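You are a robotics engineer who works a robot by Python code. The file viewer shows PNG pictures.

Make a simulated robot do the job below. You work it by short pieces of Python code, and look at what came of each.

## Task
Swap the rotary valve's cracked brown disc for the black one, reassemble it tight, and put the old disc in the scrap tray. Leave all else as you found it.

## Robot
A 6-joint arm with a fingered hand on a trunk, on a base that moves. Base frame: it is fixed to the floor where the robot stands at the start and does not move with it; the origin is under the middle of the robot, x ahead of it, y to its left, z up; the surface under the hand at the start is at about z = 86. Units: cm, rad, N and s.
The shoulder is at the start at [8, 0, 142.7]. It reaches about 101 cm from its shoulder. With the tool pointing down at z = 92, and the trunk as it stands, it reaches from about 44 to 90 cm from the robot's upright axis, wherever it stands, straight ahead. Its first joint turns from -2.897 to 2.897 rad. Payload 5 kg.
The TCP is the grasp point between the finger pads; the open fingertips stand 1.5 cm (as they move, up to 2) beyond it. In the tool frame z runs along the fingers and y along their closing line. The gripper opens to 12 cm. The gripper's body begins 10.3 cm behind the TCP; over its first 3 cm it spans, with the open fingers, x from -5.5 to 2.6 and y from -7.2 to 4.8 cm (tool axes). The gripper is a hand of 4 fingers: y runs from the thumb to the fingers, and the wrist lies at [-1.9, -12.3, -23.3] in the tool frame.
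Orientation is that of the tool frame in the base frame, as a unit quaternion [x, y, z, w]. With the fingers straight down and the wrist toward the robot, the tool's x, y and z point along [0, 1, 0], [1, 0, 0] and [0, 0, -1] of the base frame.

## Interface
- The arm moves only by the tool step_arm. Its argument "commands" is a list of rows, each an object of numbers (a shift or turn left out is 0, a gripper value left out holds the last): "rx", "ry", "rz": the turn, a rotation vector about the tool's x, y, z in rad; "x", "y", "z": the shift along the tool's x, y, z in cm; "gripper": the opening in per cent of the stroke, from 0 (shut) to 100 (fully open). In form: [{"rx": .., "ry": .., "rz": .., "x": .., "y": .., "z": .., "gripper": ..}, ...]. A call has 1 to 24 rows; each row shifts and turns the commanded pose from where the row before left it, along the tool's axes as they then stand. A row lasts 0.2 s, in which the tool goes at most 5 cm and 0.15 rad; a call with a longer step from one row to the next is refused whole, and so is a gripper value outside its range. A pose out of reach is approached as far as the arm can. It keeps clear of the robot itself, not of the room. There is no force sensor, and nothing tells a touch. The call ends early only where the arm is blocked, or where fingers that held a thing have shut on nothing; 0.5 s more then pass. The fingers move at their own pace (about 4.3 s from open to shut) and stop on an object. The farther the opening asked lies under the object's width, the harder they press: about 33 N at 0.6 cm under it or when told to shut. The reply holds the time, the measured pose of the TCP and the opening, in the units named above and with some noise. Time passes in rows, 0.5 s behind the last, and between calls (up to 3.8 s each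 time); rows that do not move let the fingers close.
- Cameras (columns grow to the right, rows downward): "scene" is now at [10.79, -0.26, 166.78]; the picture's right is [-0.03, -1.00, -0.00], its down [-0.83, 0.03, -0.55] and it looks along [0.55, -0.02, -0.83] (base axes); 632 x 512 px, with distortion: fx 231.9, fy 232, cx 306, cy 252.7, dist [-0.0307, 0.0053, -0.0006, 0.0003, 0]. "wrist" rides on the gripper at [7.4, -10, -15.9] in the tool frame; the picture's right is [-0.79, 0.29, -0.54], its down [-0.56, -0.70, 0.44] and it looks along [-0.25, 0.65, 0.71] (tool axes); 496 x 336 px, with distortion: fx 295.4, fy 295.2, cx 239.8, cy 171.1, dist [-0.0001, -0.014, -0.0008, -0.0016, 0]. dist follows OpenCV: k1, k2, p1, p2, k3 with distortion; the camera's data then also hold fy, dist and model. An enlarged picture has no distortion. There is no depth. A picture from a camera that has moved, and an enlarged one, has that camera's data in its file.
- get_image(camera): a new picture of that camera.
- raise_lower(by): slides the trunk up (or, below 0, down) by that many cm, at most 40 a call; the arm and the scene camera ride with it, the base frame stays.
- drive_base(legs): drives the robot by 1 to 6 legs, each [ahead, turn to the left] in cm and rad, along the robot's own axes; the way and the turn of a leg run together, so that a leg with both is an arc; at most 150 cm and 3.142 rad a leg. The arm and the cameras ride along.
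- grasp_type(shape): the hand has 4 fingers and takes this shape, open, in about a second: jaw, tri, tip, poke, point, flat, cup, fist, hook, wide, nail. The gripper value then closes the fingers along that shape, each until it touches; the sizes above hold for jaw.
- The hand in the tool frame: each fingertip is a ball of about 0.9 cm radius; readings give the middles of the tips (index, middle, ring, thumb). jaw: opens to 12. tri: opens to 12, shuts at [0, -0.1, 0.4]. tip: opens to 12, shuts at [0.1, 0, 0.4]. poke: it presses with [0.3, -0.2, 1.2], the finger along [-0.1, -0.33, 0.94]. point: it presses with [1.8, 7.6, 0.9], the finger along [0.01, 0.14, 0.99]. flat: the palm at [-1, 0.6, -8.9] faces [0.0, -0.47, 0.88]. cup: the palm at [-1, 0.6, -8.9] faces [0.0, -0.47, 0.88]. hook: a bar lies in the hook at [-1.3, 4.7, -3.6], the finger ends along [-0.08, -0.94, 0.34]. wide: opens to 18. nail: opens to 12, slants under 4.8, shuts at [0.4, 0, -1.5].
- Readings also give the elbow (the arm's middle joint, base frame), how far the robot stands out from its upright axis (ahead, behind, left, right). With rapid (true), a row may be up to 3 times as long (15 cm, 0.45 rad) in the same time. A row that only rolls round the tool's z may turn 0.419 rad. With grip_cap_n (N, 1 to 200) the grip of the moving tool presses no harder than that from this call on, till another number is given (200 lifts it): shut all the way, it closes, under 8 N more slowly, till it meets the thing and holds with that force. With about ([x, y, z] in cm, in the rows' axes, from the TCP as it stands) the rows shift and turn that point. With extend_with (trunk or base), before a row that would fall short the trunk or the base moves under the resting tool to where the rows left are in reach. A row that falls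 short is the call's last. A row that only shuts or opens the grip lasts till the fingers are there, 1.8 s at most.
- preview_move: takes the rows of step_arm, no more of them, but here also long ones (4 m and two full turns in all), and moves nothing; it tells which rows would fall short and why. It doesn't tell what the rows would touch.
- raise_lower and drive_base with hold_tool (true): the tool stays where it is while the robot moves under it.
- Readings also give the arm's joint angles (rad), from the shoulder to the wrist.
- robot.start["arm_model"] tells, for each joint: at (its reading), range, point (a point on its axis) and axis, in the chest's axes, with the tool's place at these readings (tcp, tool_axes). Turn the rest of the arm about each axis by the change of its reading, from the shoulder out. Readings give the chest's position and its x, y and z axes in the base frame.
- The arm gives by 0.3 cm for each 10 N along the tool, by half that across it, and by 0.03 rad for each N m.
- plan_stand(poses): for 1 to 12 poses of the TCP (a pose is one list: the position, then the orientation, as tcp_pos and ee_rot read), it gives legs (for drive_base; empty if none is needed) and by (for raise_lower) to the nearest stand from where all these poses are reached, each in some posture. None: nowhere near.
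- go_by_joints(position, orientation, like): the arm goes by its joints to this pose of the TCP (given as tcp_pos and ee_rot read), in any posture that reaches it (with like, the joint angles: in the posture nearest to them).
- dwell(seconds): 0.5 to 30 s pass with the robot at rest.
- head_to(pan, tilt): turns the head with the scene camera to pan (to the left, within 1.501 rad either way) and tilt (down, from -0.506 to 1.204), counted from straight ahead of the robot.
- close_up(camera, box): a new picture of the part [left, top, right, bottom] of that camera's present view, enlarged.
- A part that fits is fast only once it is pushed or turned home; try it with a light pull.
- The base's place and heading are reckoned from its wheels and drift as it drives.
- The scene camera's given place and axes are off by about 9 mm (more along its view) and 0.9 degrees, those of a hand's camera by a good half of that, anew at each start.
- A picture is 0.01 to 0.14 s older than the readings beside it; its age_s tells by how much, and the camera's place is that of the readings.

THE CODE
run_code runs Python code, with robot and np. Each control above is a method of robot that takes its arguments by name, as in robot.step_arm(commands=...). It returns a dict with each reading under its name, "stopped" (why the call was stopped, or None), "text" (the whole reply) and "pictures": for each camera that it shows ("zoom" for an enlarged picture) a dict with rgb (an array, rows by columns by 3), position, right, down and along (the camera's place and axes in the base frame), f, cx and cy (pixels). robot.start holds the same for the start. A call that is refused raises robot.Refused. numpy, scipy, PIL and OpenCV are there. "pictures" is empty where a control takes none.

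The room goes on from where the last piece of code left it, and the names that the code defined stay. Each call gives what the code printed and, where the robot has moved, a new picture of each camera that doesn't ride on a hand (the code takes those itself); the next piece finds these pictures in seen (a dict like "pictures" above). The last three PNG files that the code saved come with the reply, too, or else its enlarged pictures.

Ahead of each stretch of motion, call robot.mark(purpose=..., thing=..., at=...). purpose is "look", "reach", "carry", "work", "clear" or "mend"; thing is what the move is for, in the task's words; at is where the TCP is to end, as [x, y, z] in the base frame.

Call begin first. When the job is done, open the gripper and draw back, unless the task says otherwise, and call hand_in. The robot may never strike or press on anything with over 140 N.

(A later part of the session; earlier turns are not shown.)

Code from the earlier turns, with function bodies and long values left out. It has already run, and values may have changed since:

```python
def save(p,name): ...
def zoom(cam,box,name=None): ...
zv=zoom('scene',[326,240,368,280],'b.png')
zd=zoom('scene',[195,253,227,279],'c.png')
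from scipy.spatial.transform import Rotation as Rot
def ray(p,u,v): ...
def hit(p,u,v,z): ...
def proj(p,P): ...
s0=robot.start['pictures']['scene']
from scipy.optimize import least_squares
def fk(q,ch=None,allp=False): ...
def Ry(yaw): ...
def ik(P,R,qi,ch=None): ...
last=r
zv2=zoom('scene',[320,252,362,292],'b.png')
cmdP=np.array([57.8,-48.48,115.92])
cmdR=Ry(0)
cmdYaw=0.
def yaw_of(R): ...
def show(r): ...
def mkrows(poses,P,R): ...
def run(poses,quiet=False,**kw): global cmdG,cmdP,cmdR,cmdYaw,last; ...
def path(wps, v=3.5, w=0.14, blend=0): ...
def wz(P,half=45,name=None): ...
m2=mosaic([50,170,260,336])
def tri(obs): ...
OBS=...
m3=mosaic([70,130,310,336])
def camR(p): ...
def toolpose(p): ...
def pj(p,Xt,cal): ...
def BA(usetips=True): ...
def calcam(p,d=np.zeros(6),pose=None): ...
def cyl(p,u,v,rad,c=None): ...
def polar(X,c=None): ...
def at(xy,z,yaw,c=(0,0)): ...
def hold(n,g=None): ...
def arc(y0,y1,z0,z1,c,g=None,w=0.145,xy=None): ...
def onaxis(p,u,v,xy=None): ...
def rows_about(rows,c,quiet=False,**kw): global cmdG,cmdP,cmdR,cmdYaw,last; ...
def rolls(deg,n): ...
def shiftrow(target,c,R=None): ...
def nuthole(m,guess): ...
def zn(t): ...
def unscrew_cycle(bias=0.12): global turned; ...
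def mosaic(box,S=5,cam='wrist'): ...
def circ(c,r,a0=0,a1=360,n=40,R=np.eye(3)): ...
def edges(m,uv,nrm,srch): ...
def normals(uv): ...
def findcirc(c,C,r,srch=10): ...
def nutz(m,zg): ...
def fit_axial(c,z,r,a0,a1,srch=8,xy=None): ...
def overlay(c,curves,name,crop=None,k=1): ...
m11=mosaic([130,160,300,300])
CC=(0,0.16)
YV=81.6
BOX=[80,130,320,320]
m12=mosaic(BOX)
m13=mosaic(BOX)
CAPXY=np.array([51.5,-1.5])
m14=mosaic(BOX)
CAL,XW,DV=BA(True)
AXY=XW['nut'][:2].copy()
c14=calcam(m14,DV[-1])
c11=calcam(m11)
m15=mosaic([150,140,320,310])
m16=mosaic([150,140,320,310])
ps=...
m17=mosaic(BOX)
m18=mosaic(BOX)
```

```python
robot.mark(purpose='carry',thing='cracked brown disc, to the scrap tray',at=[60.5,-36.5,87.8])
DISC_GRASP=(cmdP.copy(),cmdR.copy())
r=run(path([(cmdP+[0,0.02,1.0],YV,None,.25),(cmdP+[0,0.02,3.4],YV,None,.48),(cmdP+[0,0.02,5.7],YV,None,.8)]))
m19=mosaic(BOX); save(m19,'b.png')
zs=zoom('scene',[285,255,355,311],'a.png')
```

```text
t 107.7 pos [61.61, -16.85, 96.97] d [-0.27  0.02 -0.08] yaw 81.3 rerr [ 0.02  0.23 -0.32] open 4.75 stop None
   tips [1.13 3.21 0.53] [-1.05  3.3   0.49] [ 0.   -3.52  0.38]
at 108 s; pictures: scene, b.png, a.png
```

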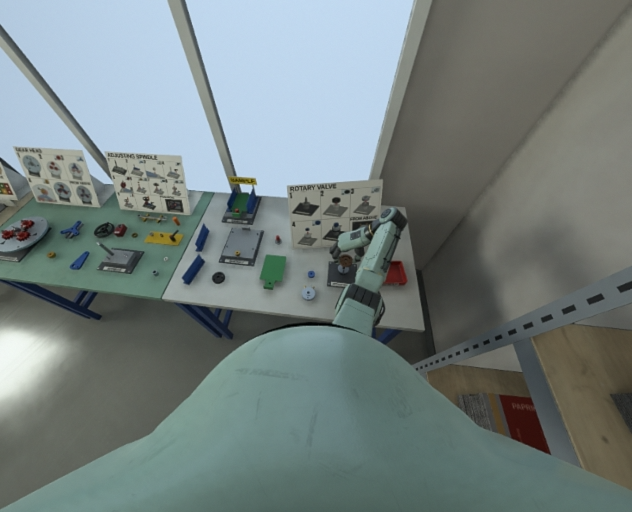

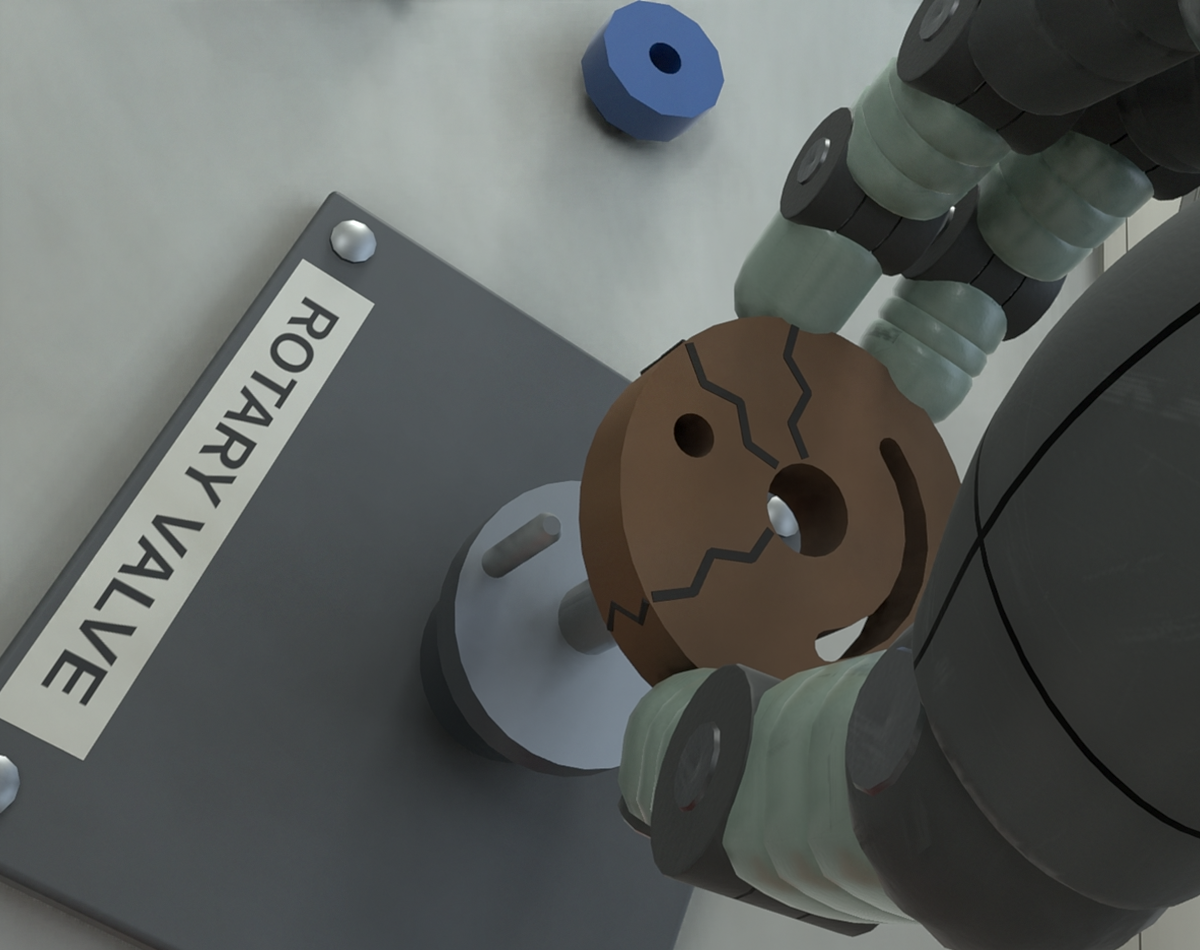

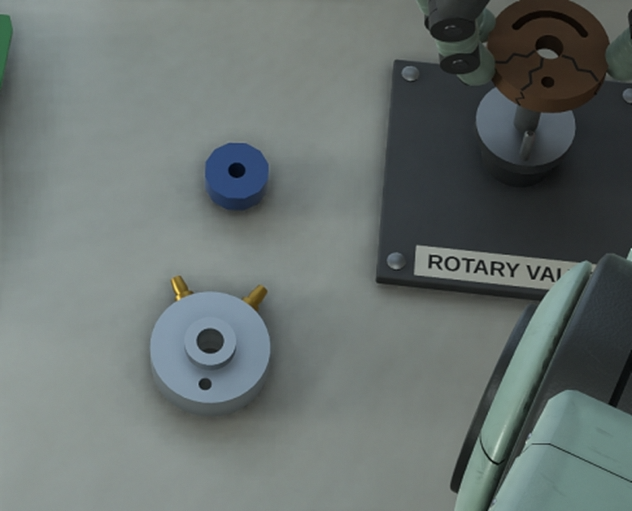

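```python
OBS.append((m17,dict(sBL=(459.5,102.5),lBL=(403,120),lTL=(485,174.5),lTR=(164.5,689.5),lBR=(48,627.5),sBR=(48,717.5))))
OBS.append((m19,dict(sBL=(353,241),lBL=(302.5,259),lTL=(374.5,303),lTR=(83.5,759.5))))
CAL,XW,DV=BA(True); AXY=XW['nut'][:2].copy(); c17=calcam(m17,DV[-2]); c19=calcam(m19,DV[-1]); c16=calcam(m16); c11=calcam(m11)
NUT_TAB=hit(c11,564,342.5,87.8); CAPC=hit(c16,494,447,88.2); print(NUT_TAB,CAPC)
SO=[(zv2,(182,139),XW['sTL']),(zv2,(495.5,171),XW['sTR']),(zv2,(161.5,404),XW['sBL']),(zv2,(493.5,440),XW['sBR']),(zv2,(365,127),XW['nut']),(zv2,(354,214),XW['pinh']),
    (zv,(130,136),XW['sTL']),(zv,(469,169),XW['sTR']),(zv,(109.5,414),XW['sBL']),(zv,(470.5,452),XW['sBR']),(zv,(332,106),XW['nut']),(zv,(319,203),XW['pinh']),
    (zs,(237,170),NUT_TAB),(zs,(210,341),CAPC),(zs,(410.5,73.5),XW['sTL']),(zs,(396,261),XW['sBL'])]
def scam(p,x):
    q=dict(p); R=Rot.from_rotvec(x[3:]).as_matrix()
    q.update(position=p['position']+x[:3],right=R@p['right'],down=R@p['down'],along=R@p['along']); return q
s=least_squares(lambda x:np.concatenate([(proj(scam(p,x),X)-uv)/1.5 for p,uv,X in SO]+[x[:3]/.8,x[3:]/.012]),np.zeros(6)); SC=s.x; print(SC,s.fun.round(1))
czd=scam(zd,SC); a=hit(czd,310,247,87.2); b=hit(czd,245,284,87.2); print(a,b,polar(b,a)); BD=a; 
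cs0=scam(s0,SC)
for uv in [(374.5,249),(409,248.5),(415,271),(378,272)]: print('rim',hit(cs0,*uv,89))
c3=calcam(m3,DV[2]); c2=calcam(m2,DV[1])
print(tri([(c3,(408,70)),(c2,(757,47))]),tri([(c3,(815,183)),(c2,(1005,365))]))
print('blue bracket',[hit(cs0,*uv,86) for uv in [(197,250),(178,274)]],'bucket plate',[hit(cs0,*uv,86) for uv in [(212,250),(250,254)]])
print('pin tip',onaxis(c17,737,402,XW['pinh'][:2]),onaxis(c19,550.5,523,XW['pinh'][:2]),'stud tip',onaxis(c17,958.5,423))
```

```text
cost 29.323150438709472 104 cal [-0.093  0.002  0.044] [ 0.28  -0.077 -0.202] sd [0.077 0.072 0.09 ] [0.115 0.083 0.334]
nut [ 61.903 -16.724  95.256] [0.017 0.02  0.086]
pinh [ 60.03  -16.46   92.846] [0.017 0.02  0.086]
sTL [ 66.787 -11.804  86.958] [0.041 0.04  0.104]
sTR [ 65.153 -22.873  86.965] [0.04  0.038 0.105]
sBL [ 56.201 -10.231  86.967] [0.044 0.049 0.102]
sBR [ 54.582 -21.295  86.961] [0.041 0.045 0.104]
lTL [ 57.058 -11.266  86.914] [0.038 0.041 0.1  ]
lTR [ 55.694 -20.556  86.909] [0.034 0.039 0.103]
lBL [ 55.486 -11.044  86.922] [0.041 0.049 0.1  ]
lBR [ 54.119 -20.322  86.915] [0.038 0.047 0.103]
[60.81  -2.634 87.8  ] [51.44  -1.828 88.2  ]
[-0.084  0.012  0.539  0.006 -0.014  0.015] [ 0.  -0.7  0.5  0.5 -1.5 -0.1 -1.1  1.2 -0.3  0.5 -0.6  0.6  0.2 -1.5
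  1.3 -0.1 -1.6 -0.8 -0.6  0.5  0.1 -0.3  0.2 -0.4 -2.3  0.1  7.8  2.
  0.  -0.8 -1.1 -0.5 -0.1  0.   0.7  0.5 -1.2  1.2]
[60.127 38.365 87.2  ] [58.978 39.882 87.2  ] (1.903, 127.1, 87.2)
rim [ 65.767 -28.971  89.   ]
rim [ 65.736 -43.412  89.   ]
rim [ 54.98  -42.905  89.   ]
rim [ 54.845 -28.347  89.   ]
(array([ 65.322, -28.877,  89.806]), array([0.006, 0.006])) (array([ 55.03 , -29.02 ,  89.445]), array([0.036, 0.036]))
blue bracket [array([68.848, 46.618, 86.   ]), array([57.049, 51.459, 86.   ])] bucket plate [array([68.721, 40.029, 86.   ]), array([66.316, 23.237, 86.   ])]
pin tip [ 60.028 -16.458  92.267] [ 60.01  -16.444  92.286] stud tip [ 61.913 -16.734  94.44 ]
at 108 s; pictures: none, as the robot has not moved
```

```python
ps=path([([60.3,-34.5,96],-45,None),([60.1,-35.6,91.5],-64,None,1.6)],blend=1)
print(len(ps),robot.preview_move(commands=mkrows(ps+[(np.array([60.1,-35.6,87.8]),Ry(-64),None)],cmdP,cmdR))['text'])
r=run(ps)
m20=mosaic([60,60,400,336],S=3); save(m20,'b.png')
zs=zoom('scene',[350,240,420,296],'a.png')
```

```text
19 every row is in reach
fingertips at the last pose, as now bent (base frame): [[62.3, -38.1, 87.2], [60.4, -39.1, 87.2], [56.7, -36.5, 95.4], [58.4, -32.5, 87.3]]
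t 112.0 pos [59.93, -35.65, 91.43] d [-0.17 -0.05 -0.07] yaw -64.1 rerr [-0.09 -0.14 -0.12] open 4.76 stop None
   tips [1.13 3.21 0.53] [-1.05  3.3   0.49] [-0.1  -3.43  0.35]
at 112 s; pictures: scene, b.png, a.png
```

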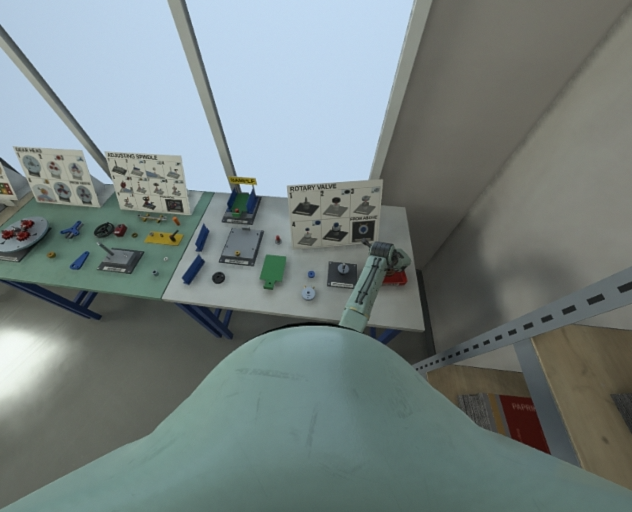

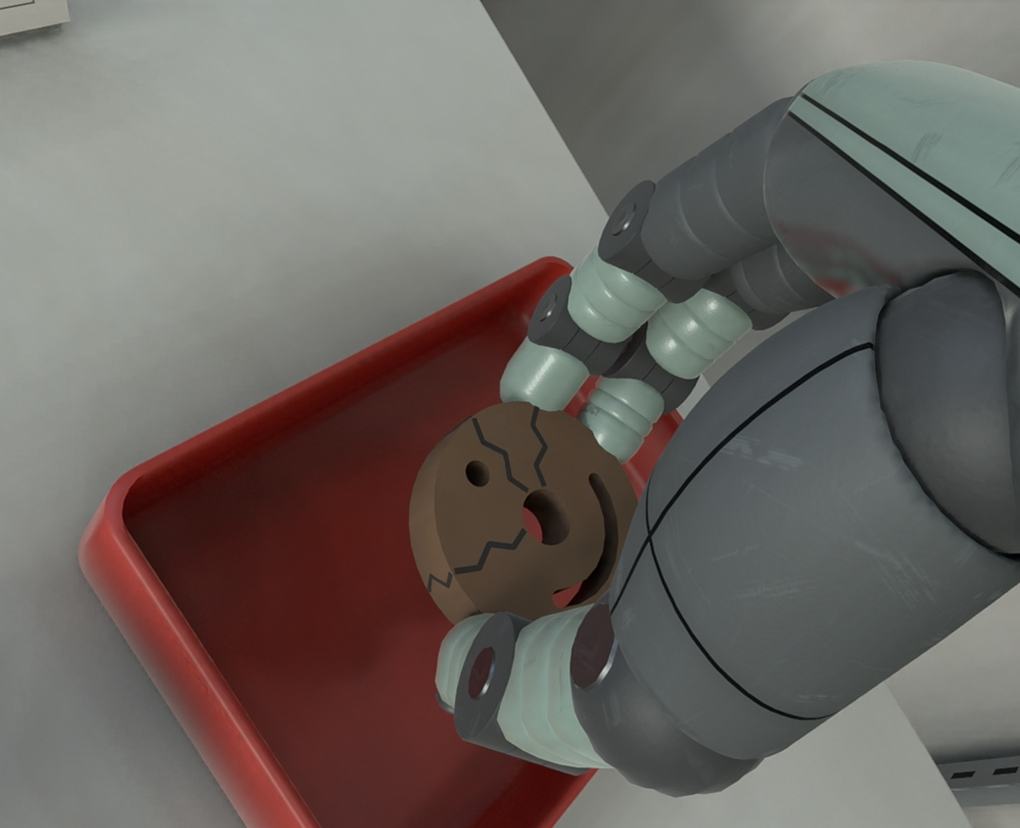

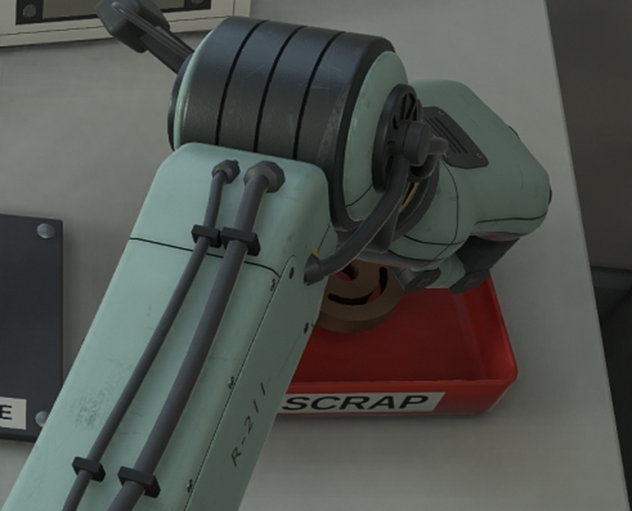

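```python
ps=path([([60.1,-35.6,88.6],-64,None,1.0),([60.1,-35.6,87.85],-64,None,.38)]); ps+=[(ps[-1][0],ps[-1][1],None),(ps[-1][0],ps[-1][1],54)]
r=run(ps)
YB=36.8
robot.mark(purpose='reach',thing='black disc',at=[float(x) for x in at(BD,87.5,YB,CC)])
ps=path([([60.1,-35.6,93],-64,None,1.8),([58.5,-29,100],-52,64),([57,-10,101],-22,64,4.6),([58.5,26,97.5],30,64,4.6),(at(BD,91.5,YB,CC),YB,64,3.5)],blend=1)
print(len(ps),robot.preview_move(commands=mkrows(ps,cmdP,cmdR))['text'])
r=run(ps)
m21=mosaic(BOX); save(m21,'b.png')
zs=zoom('scene',[290,230,420,320],'a.png')
```

```text
t 114.8 pos [60.06, -35.62, 87.9] d [-0.04 -0.02  0.05] yaw -64.0 rerr [-0.2  -0.16  0.02] open 6.77 stop None
   tips [1.12 4.16 0.53] [-1.18  4.49  0.51] [ 0.03 -4.45  0.35]
23 every row is in reach
fingertips at the last pose, as now bent (base frame): [[62.5, 41.6, 90.8], [64.2, 39.9, 90.8], [61.3, 35.1, 97.9], [56.4, 35.5, 91.0]]
t 115.4 pos [59.91, -35.62, 89.34] d [ -0.09 -73.89  -2.16] yaw -64.1 rerr [   0.06   -0.18 -100.92] open 6.63 stop stopped in row 2: the held thing left the tool; the commanded pose is now the measured one
   tips [1.07 4.16 0.37] [-1.25  4.23  0.44] [-0.07 -4.43  0.38]
time: 115.4
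tcp_pos: [59.91, -35.62, 89.34]
ee_rot: [0.975, 0.224, 0.001, 0.001]
opening: 6.63
shape: tri
fingertips: [[1.07, 4.16, 0.37], [-1.25, 4.23, 0.44], [-3.28, -0.77, -6.61], [-0.07, -4.43, 0.38]]
joint angles: [0.517, 0.344, 0.0, 1.255, -0.398, -1.075, 0.698]
elbow: [23.02, -8.85, 115.44]
joints allow a turn about the tool's z of: [1.047, -1.745]
trunk travel left (down, up): [-80.4, 3.6]
robot x, y, heading: [-0.04, 0.26, 0.008]
stands out: [65.1, 29.6, 33.8, 44.0]
chest position: [-0.04, -0.04, 152.44]
chest axes: [[1.0, 0.0, 0.0003], [0.0, 1.0, -0.0002], [-0.0003, 0.0002, 1.0]]
head pan, tilt: [-0.03, 0.983]
stopped in row 2: the held thing left the tool; the commanded pose is now the measured one
Traceback (most recent call last):
  File "code33", line 8, in <module>
    r=run(ps)
  File "code6", line 31, in run
    if r['stopped']: print(r['text']); raise RuntimeError('stopped')
                                       ^^^^^^^^^^^^^^^^^^^^^^^^^^^^^
RuntimeError: stopped
at 115 s; pictures: scene
```

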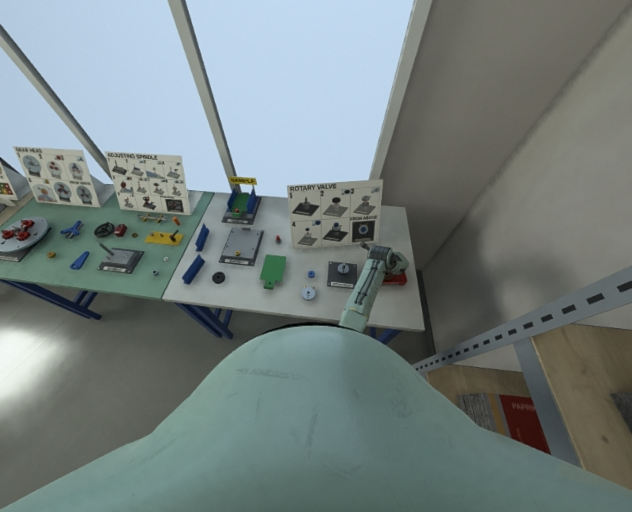

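```python
def resync():
    global cmdP,cmdR,cmdYaw
    cmdP=np.array(last['tcp_pos'],float); cmdR=Rot.from_quat(last['ee_rot']).as_matrix(); cmdYaw=yaw_of(cmdR)
resync()
m=mosaic([60,60,400,336],S=3); save(m,'b.png')
```

```text
at 115 s; pictures: b.png
```

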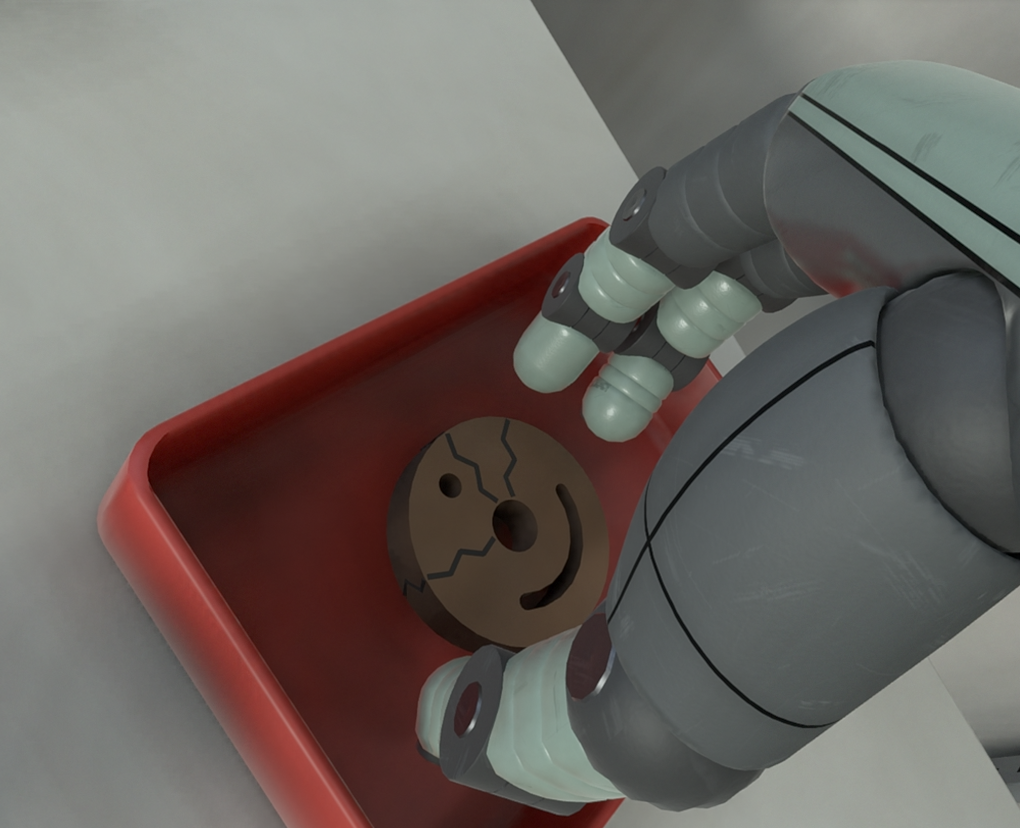

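```python
ps=path([([60.0,-35.6,93],-64,None,1.9),([58.5,-29,100],-52,64),([57,-10,101],-22,64,4.6),([58.5,26,97.5],30,64,4.6),(at(BD,91.0,YB,CC),YB,64,3.6)],blend=1)
r=run(ps)
m21=mosaic([60,100,340,330]); save(m21,'b.png')
zs=zoom('scene',[290,230,420,320],'a.png')
```

```text
t 120.6 pos [59.78, 38.24, 91.05] d [-0.22 -0.03  0.05] yaw 36.7 rerr [-0.26  0.   -0.14] open 7.71 stop None
   tips [1.01 4.71 0.53] [-1.25  4.74  0.5 ] [-0.05 -4.74  0.35]
at 121 s; pictures: scene, b.png, a.png
```

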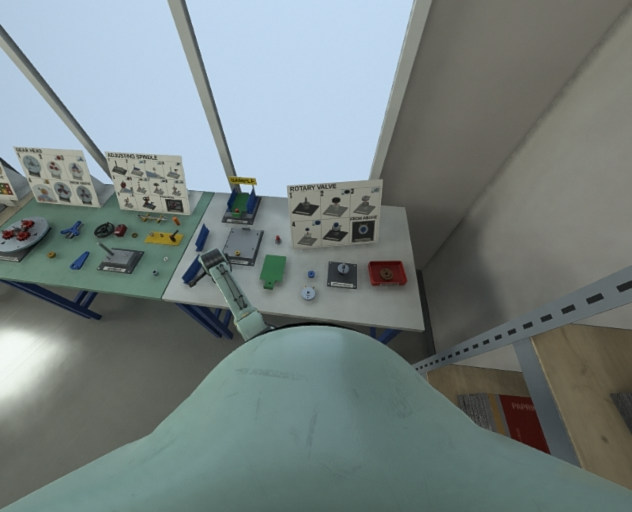

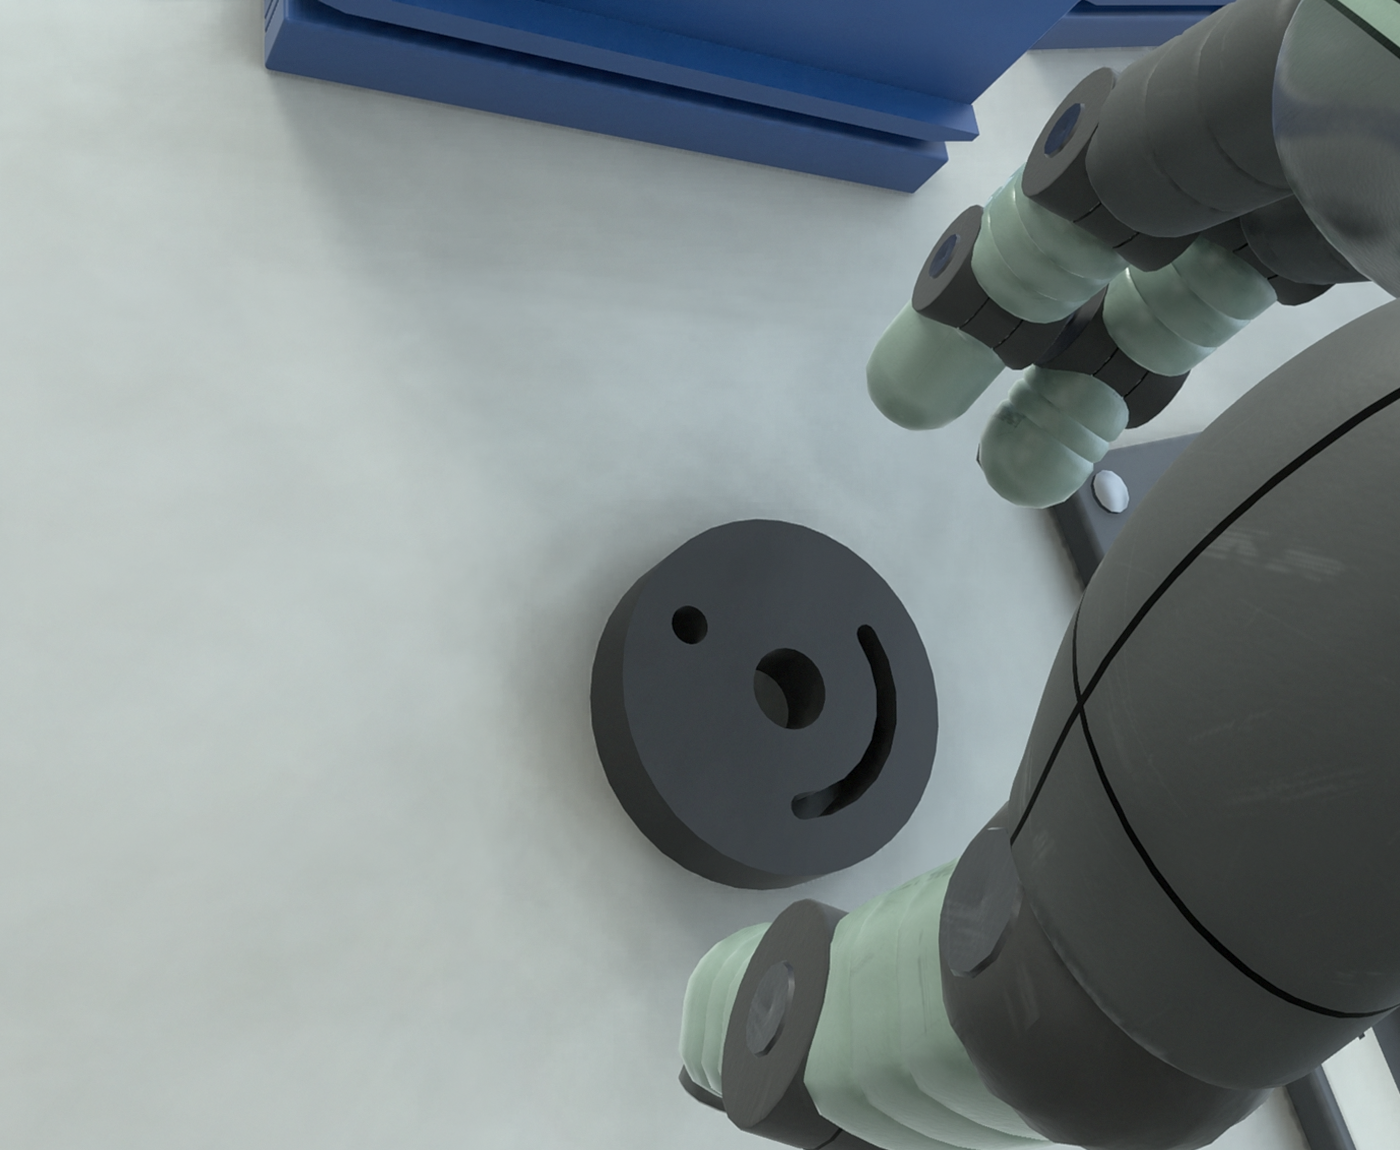

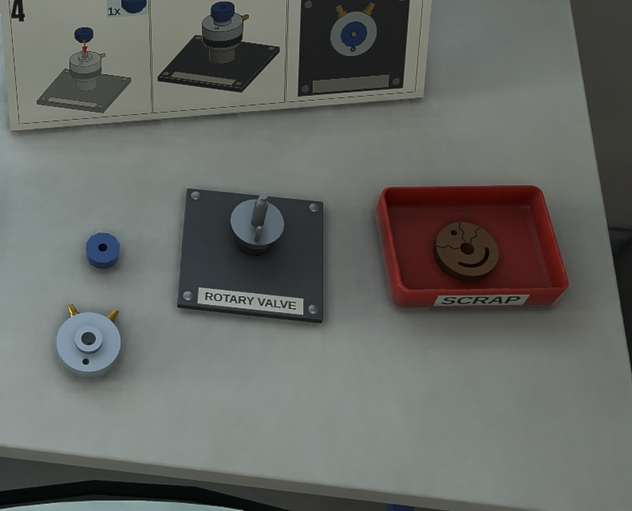

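```python
def hcam(p): return calcam(p,pose=(np.zeros(3),Ry(YV)))
# part frames: origin on the axis at the top face, x toward the pin hole
DISC=[circ([0,0,0],2.8,-60,60,40),circ([0,0,0],2.8,-160,-135,8),circ([0,0,-1.2],2.8,-15,65,30),circ([0,0,0],.635,n=36),circ([1.9,0,0],.29,n=24)]
CAP=[circ([0,0,0],2.8,-150,60,60),circ([0,0,-1.6],2.8,-15,60,30),circ([0,0,0.6],.635,n=36),circ([1.9,0,0],.29,n=24)]
def fitpart(c,model,x0,srch=(12,5,3,2.5),tiltsd=None,name=None):
    x=np.array(x0,float)
    def pts(x):
        R=Rot.from_rotvec(np.radians([x[4],x[5],0])).as_matrix()@Rot.from_euler('z',x[3],degrees=True).as_matrix()
        return [m@R.T+x[:3] for m in model]
    for s in srch:
        UV=[proj(c,p) for p in pts(x)]; n=np.vstack([normals(u) for u in UV]); uv=np.vstack(UV); e,g=edges(c,uv,n,s)
        def f(x):
            r=((proj(c,np.vstack(pts(x)))-e)*n).sum(1)
            return r if tiltsd is None else np.r_[r,x[4:]/tiltsd]
        o=least_squares(f,x,loss='cauchy' if s<6 else 'soft_l1',f_scale=.6); x=o.x
    if name: overlay(c,pts(x),name)
    return x,round(float(np.median(abs(o.fun))),2)
def init(c,uc,up,z,dz=0):
    a=hit(c,*uc,z+dz); b=hit(c,*up,z); return [a[0],a[1],z,polar(b,a)[1],0,0]
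h19=hcam(m19); print('brown in hand',fitpart(h19,DISC,init(h19,(808,509),(694,435),0),name='a.png'))
h14=hcam(m14); print('cap in hand',fitpart(h14,CAP,init(h14,(846,489),(706,427),0.2,.6)))
c21=calcam(m21); xb,_=fitpart(c21,[circ([0,0,0],2.8,n=80)]+DISC[2:],init(c21,(789,688),(689.5,624.5),87.2),name='b.png'); print(xb,_,init(c21,(789,688),(689.5,624.5),87.2),c21['P'])
print(polar(XW['pinh']))
```

```text
brown in hand (array([  0.085,   0.043,  -0.106, 171.333,   0.249,  -0.586]), 0.28)
cap in hand (array([  0.064,   0.039,   0.23 , 171.968,   0.125,   0.433]), 0.26)
[ 60.569  38.838  87.123 126.705   0.11   -0.163] 0.25 [np.float64(60.51275477433884), np.float64(38.836178519502226), 87.2, 126.6, 0, 0] [59.861 38.405 91.024]
(1.891, 172.0, 92.85)
at 121 s; pictures: a.png, b.png
```

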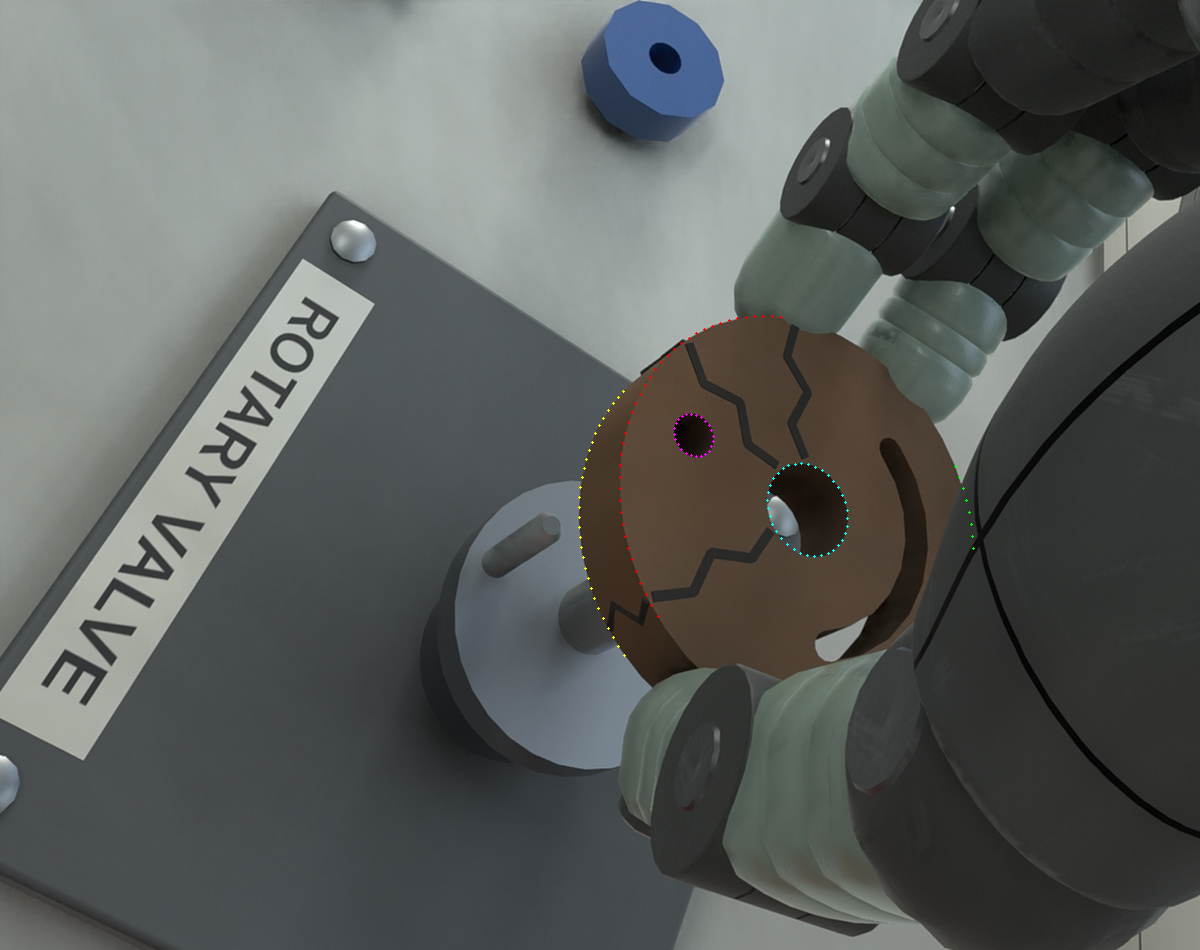

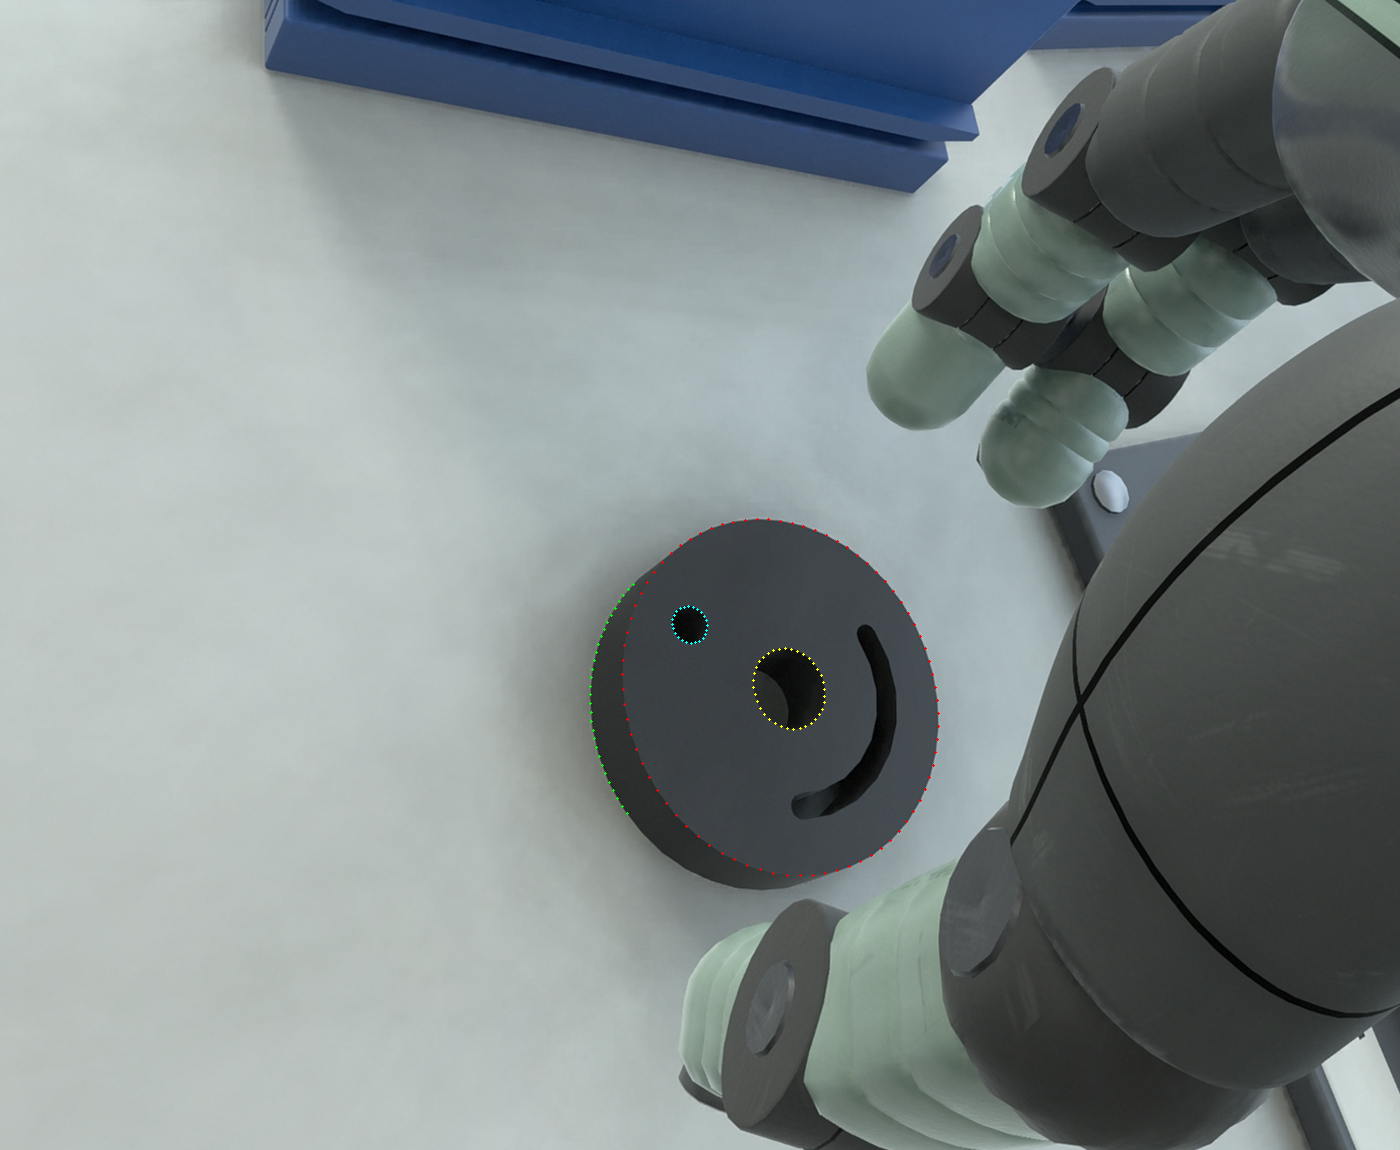

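```python
tp=cmdP+[0.65,0.42,0]; YB=36.6
robot.mark(purpose='reach',thing='black disc',at=[float(tp[0]),float(tp[1]),87.35])
ps=path([([tp[0],tp[1],89.2],YB,60,.7),([tp[0],tp[1],87.9],YB,56,.5),([tp[0],tp[1],87.33],YB,54,.3)]); ps+=[(ps[-1][0],ps[-1][1],None),(ps[-1][0],ps[-1][1],33)]
r=run(ps,grip_cap_n=15)
m22=mosaic([170,150,300,290]); h22=hcam(m22)
DISC=[circ([0,0,0],2.8,-55,60,40),circ([0,0,0],2.8,-138,-124,6),circ([0,0,-1.2],2.8,-15,65,30),circ([0,0,0],.635,n=36),circ([1.9,0,0],.29,n=24)]
print(fitpart(h22,DISC,[.06,.04,-.3,171.7,0,0],name='b.png'))
```

```text
t 123.7 pos [60.61, 38.82, 87.63] d [-0.04  0.13  0.3 ] yaw 36.7 rerr [-0.1   0.05  0.06] open 4.89 stop None
   tips [1.11 3.3  0.52] [-1.12  3.2   0.4 ] [ 0.06 -3.5   0.37]
(array([ -0.086,   0.039,  -0.279, 171.041,   0.013,   0.024]), 0.26)
at 124 s; pictures: scene, b.png
```

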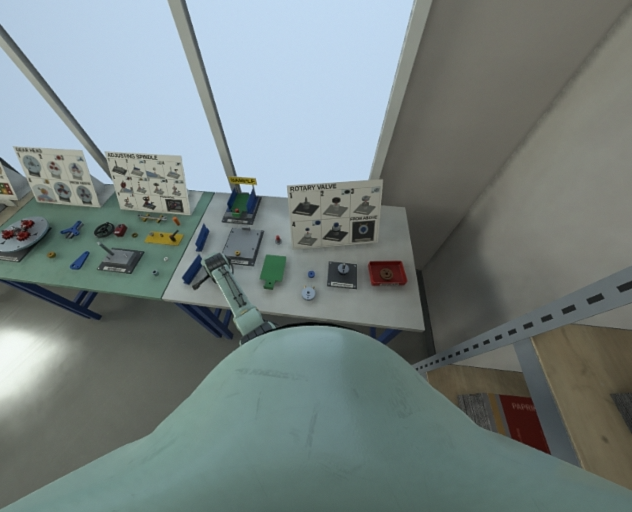

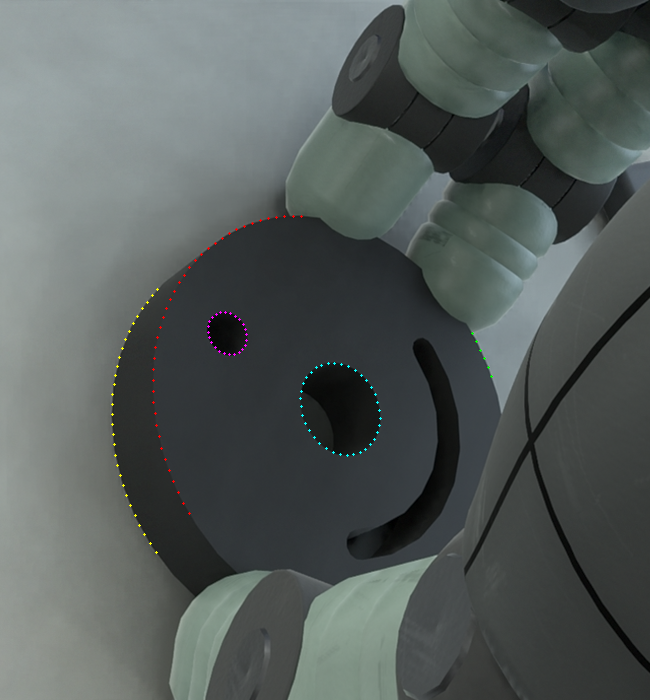

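```python
robot.mark(purpose='carry',thing='black disc, onto the valve shaft and pin',at=[61.95,-16.77,91.6])
r=run(path([(cmdP+[0,0,0.8],YB,None,.4),(cmdP+[0,0,3],YB,None,1.1)]))
m23=mosaic([170,150,300,290]); xh,e=fitpart(hcam(m23),DISC,[-.08,.04,-.3,171,0,0],name='a.png'); print(xh,e)
assert e<.6 and xh[2]>-.45 and abs(xh[4:]).max()<3
tgt=np.r_[AXY-xh[:2],96.9]
ps=path([([60.5,34,96],40,None,2.5),([61,10,99.5],62,None,3.8),(tgt+[0,3,1.8],YV-1,None,3.5),(tgt+[0,0,.6],YV+.6,None,1.2),(tgt,YV+.6,None,.3)],blend=1)
print(len(ps)); r=run(ps)
m24=mosaic(BOX); xh,e=fitpart(hcam(m24),DISC,xh,name='b.png'); print(xh,e)
```

```text
t 124.9 pos [60.72, 38.55, 90.29] d [ 0.07 -0.14 -0.04] yaw 36.7 rerr [-0.26  0.    0.06] open 4.85 stop None
   tips [1.11 3.3  0.52] [-1.12  3.2   0.4 ] [ 0.06 -3.5   0.37]
[ -0.082   0.038  -0.28  171.088  -0.131  -0.098] 0.26
22
t 129.6 pos [62.0, -16.87, 96.9] d [ 0.01 -0.11  0.  ] yaw 82.2 rerr [0.02 0.23 0.  ] open 4.72 stop None
   tips [1.03 3.2  0.51] [-1.24  3.14  0.43] [ 0.11 -3.48  0.36]
[ -0.074   0.027  -0.322 170.045   0.39    0.644] 0.27
at 130 s; pictures: scene, a.png, b.png
```

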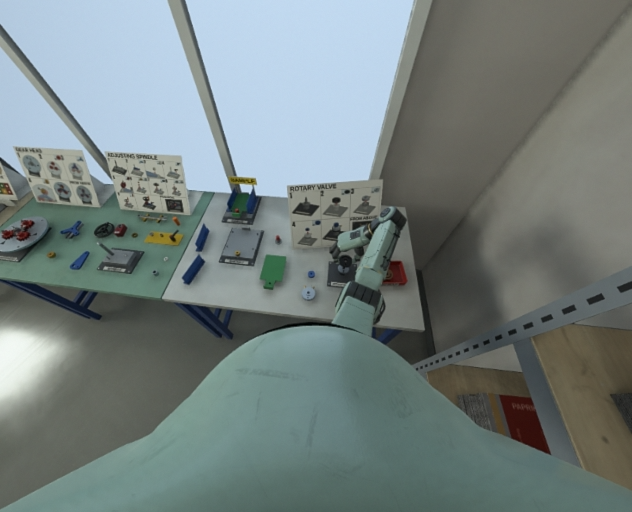

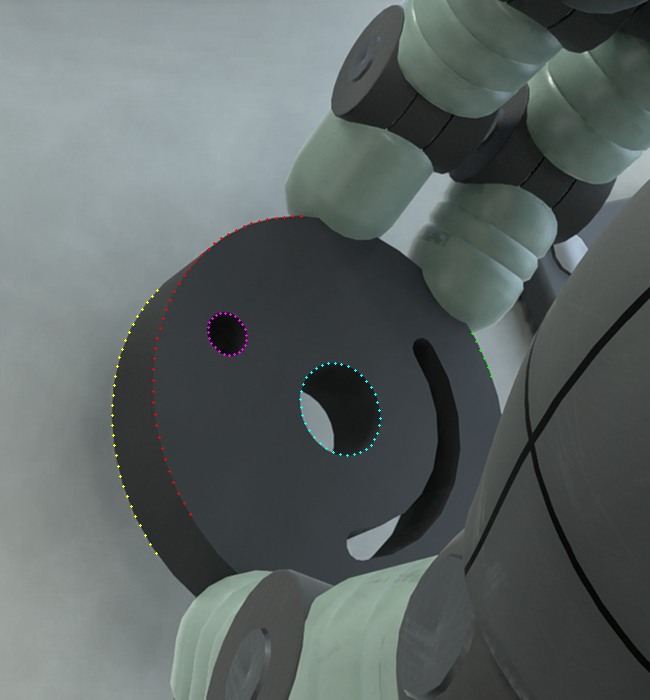

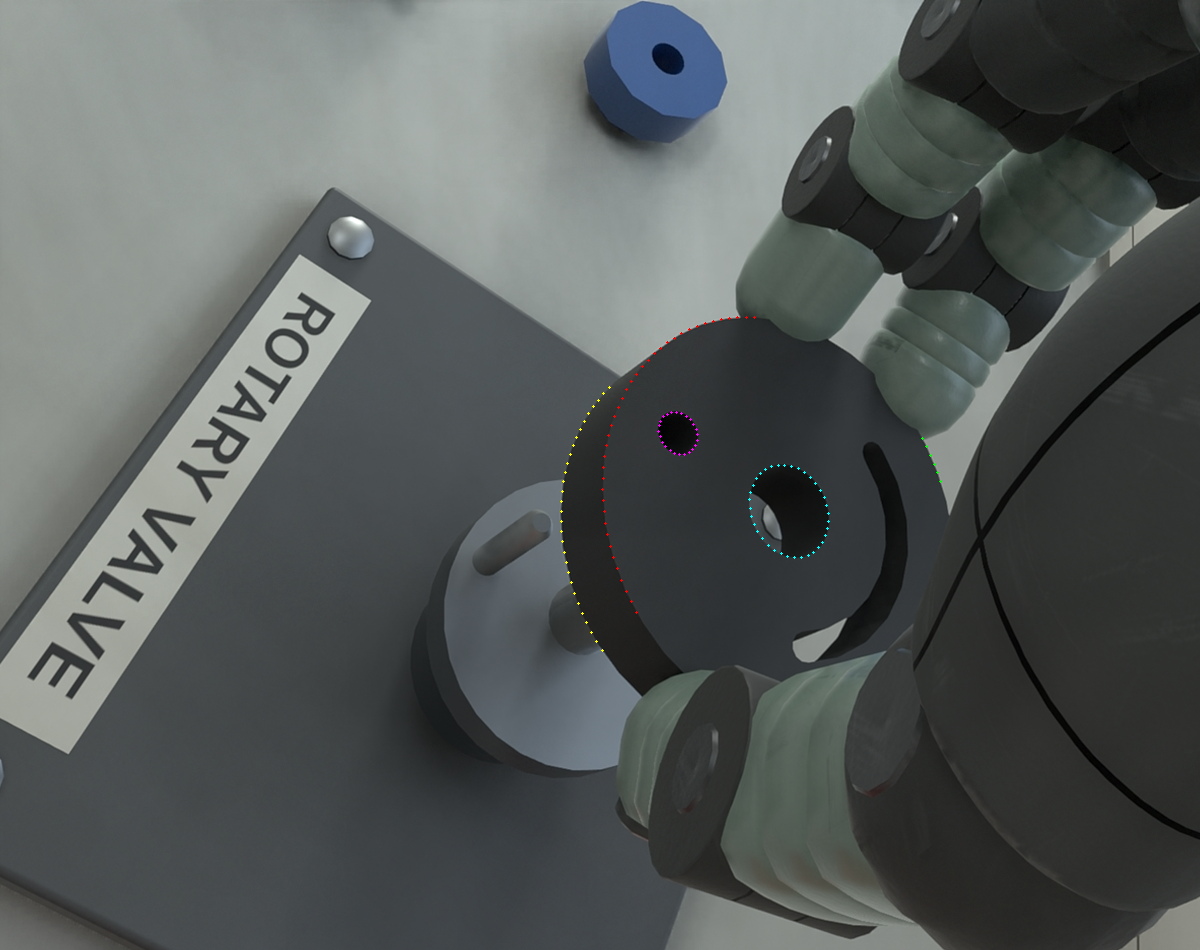

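```python
def seg(a,b,n=20,t0=.06,t1=.94): return np.array([a+(b-a)*t for t in np.linspace(t0,t1,n)])
print('flange',fit_axial(c19,90.1,2.5,130,330))
fl,_=fit_axial(c19,90.1,2.5,130,330)
LABEL=[seg(XW['lTL'],XW['lTR'],30),seg(XW['lBL'],XW['lBR'],30,t1=.88),seg(XW['lTL'],XW['lBL'],12,.12,.88),seg(XW['lTR'],XW['lBR'],12,.1,.6)]
FLANGE=[circ(np.r_[AXY,fl[0]],fl[1],150,310,40)]
def handpose(m,model,name=None):
    d=np.zeros(6)
    for s in (11,5,3,2.5):
        c=calcam(m,d); UV=[proj(c,p) for p in model]; n=np.vstack([normals(u) for u in UV]); uv=np.vstack(UV); e,g=edges(m,uv,n,s)
        ok=(uv[:,0]>4)&(uv[:,1]>4)
        o=least_squares(lambda d:np.r_[((proj(calcam(m,d),np.vstack(model))-e)*n).sum(1)[ok],d[:3]/.08,d[3:]/.003],d,loss='soft_l1',f_scale=1.,x_scale=[1,1,1,.03,.03,.03]); d=o.x
    c=calcam(m,d)
    if name: overlay(c,model,name)
    c['res']=np.median(abs(o.fun)); return c
def partpose(m,model,xh0,env,depth=1.2,name=None):
    xh,e=fitpart(hcam(m),model,xh0,name=name); c=handpose(m,env)
    Rw=c['Rt']@Ry(YV).T
    R=Rw@Rot.from_rotvec(np.radians([xh[4],xh[5],0])).as_matrix()@Rot.from_euler('z',xh[3],degrees=True).as_matrix(); P=c['P']+Rw@xh[:3]
    bot=P+R@[0,0,-depth]; pin=P+R@[1.9,0,-depth]
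    print('inhand',xh,e,'envres %.2f'%c['res'],'\n  tcp',c['P'],'d',c['P']-m['cmdP'],'bore off',bot[:2]-AXY,'zbot %.2f'%bot[2],'pin off',pin[:2]-XW['pinh'][:2],'yaw %.2f'%np.degrees(np.arctan2(R[1,0],R[0,0])),'normal',np.degrees(R[:2,2]).round(2))
    return dict(xh=xh,off=bot[:2]-AXY,z=bot[2],pin=pin[:2]-XW['pinh'][:2],yaw=np.degrees(np.arctan2(R[1,0],R[0,0])),c=c)
xb0=[.085,.043,-.106,171.3,0,0]
partpose(m18,DISC[:1]+DISC[2:3]+[circ([0,0,0],.635,-40,140)]+[circ([1.9,0,0],.29,-40,140)],xb0,LABEL)
partpose(m13,CAP[:2]+[circ([0,0,.6],.635,-60,170)]+CAP[3:],[.064,.039,.25,172,0,0],LABEL,1.6)
partpose(m19,DISC,xb0,LABEL); partpose(m19,DISC,xb0,LABEL+FLANGE)
partpose(m24,DISC,xh,LABEL); pp=partpose(m24,DISC,xh,LABEL+FLANGE)
overlay(pp['c'],LABEL+FLANGE+[circ(np.r_[XW['pinh'][:2],92.27],.15,n=12)],'a.png')
```

```text
flange (array([90.051,  2.392]), np.float64(0.6143479960239062))
inhand [  0.08    0.043  -0.095 171.624  -0.096  -0.339] 0.26 envres 0.25 
  tcp [ 61.835 -16.798  91.221] d [-0.042  0.087 -0.129] bore off [ 0.017 -0.021] zbot 89.93 pin off [ 0.011 -0.002] yaw 171.41 normal [-0.27 -0.45]
inhand [  0.072   0.117   0.213 171.834  -0.138  -0.014] 0.25 envres 0.25 
  tcp [ 61.857 -16.889  92.505] d [-0.002  0.016 -0.195] bore off [ 0.022 -0.038] zbot 91.12 pin off [ 0.015 -0.026] yaw 171.63 normal [ 0.16 -0.44]
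inhand [  0.084   0.041  -0.106 171.271   0.168  -0.556] 0.29 envres 0.26 
  tcp [ 61.781 -16.978  96.936] d [-0.095 -0.113 -0.114] bore off [-0.027 -0.204] zbot 95.63 pin off [-0.031 -0.172] yaw 171.01 normal [-0.49 -0.45]
inhand [  0.084   0.041  -0.106 171.271   0.168  -0.556] 0.29 envres 0.49 
  tcp [ 61.776 -16.946  96.983] d [-0.101 -0.08  -0.067] bore off [-0.033 -0.177] zbot 95.68 pin off [-0.036 -0.145] yaw 171.02 normal [-0.51 -0.2 ]
inhand [ -0.075   0.026  -0.319 170.101   0.389   0.674] 0.26 envres 0.28 
  tcp [ 61.996 -16.872  96.825] d [ 0.011 -0.109 -0.075] bore off [-0.002 -0.107] zbot 95.31 pin off [-0.005 -0.067] yaw 170.77 normal [ 0.89 -0.63]
inhand [ -0.075   0.026  -0.319 170.101   0.389   0.674] 0.26 envres 0.28 
  tcp [ 61.997 -16.844  96.872] d [ 0.012 -0.081 -0.028] bore off [-0.002 -0.086] zbot 95.35 pin off [-0.004 -0.045] yaw 170.76 normal [ 0.92 -0.4 ]
at 130 s; pictures: a.png
```

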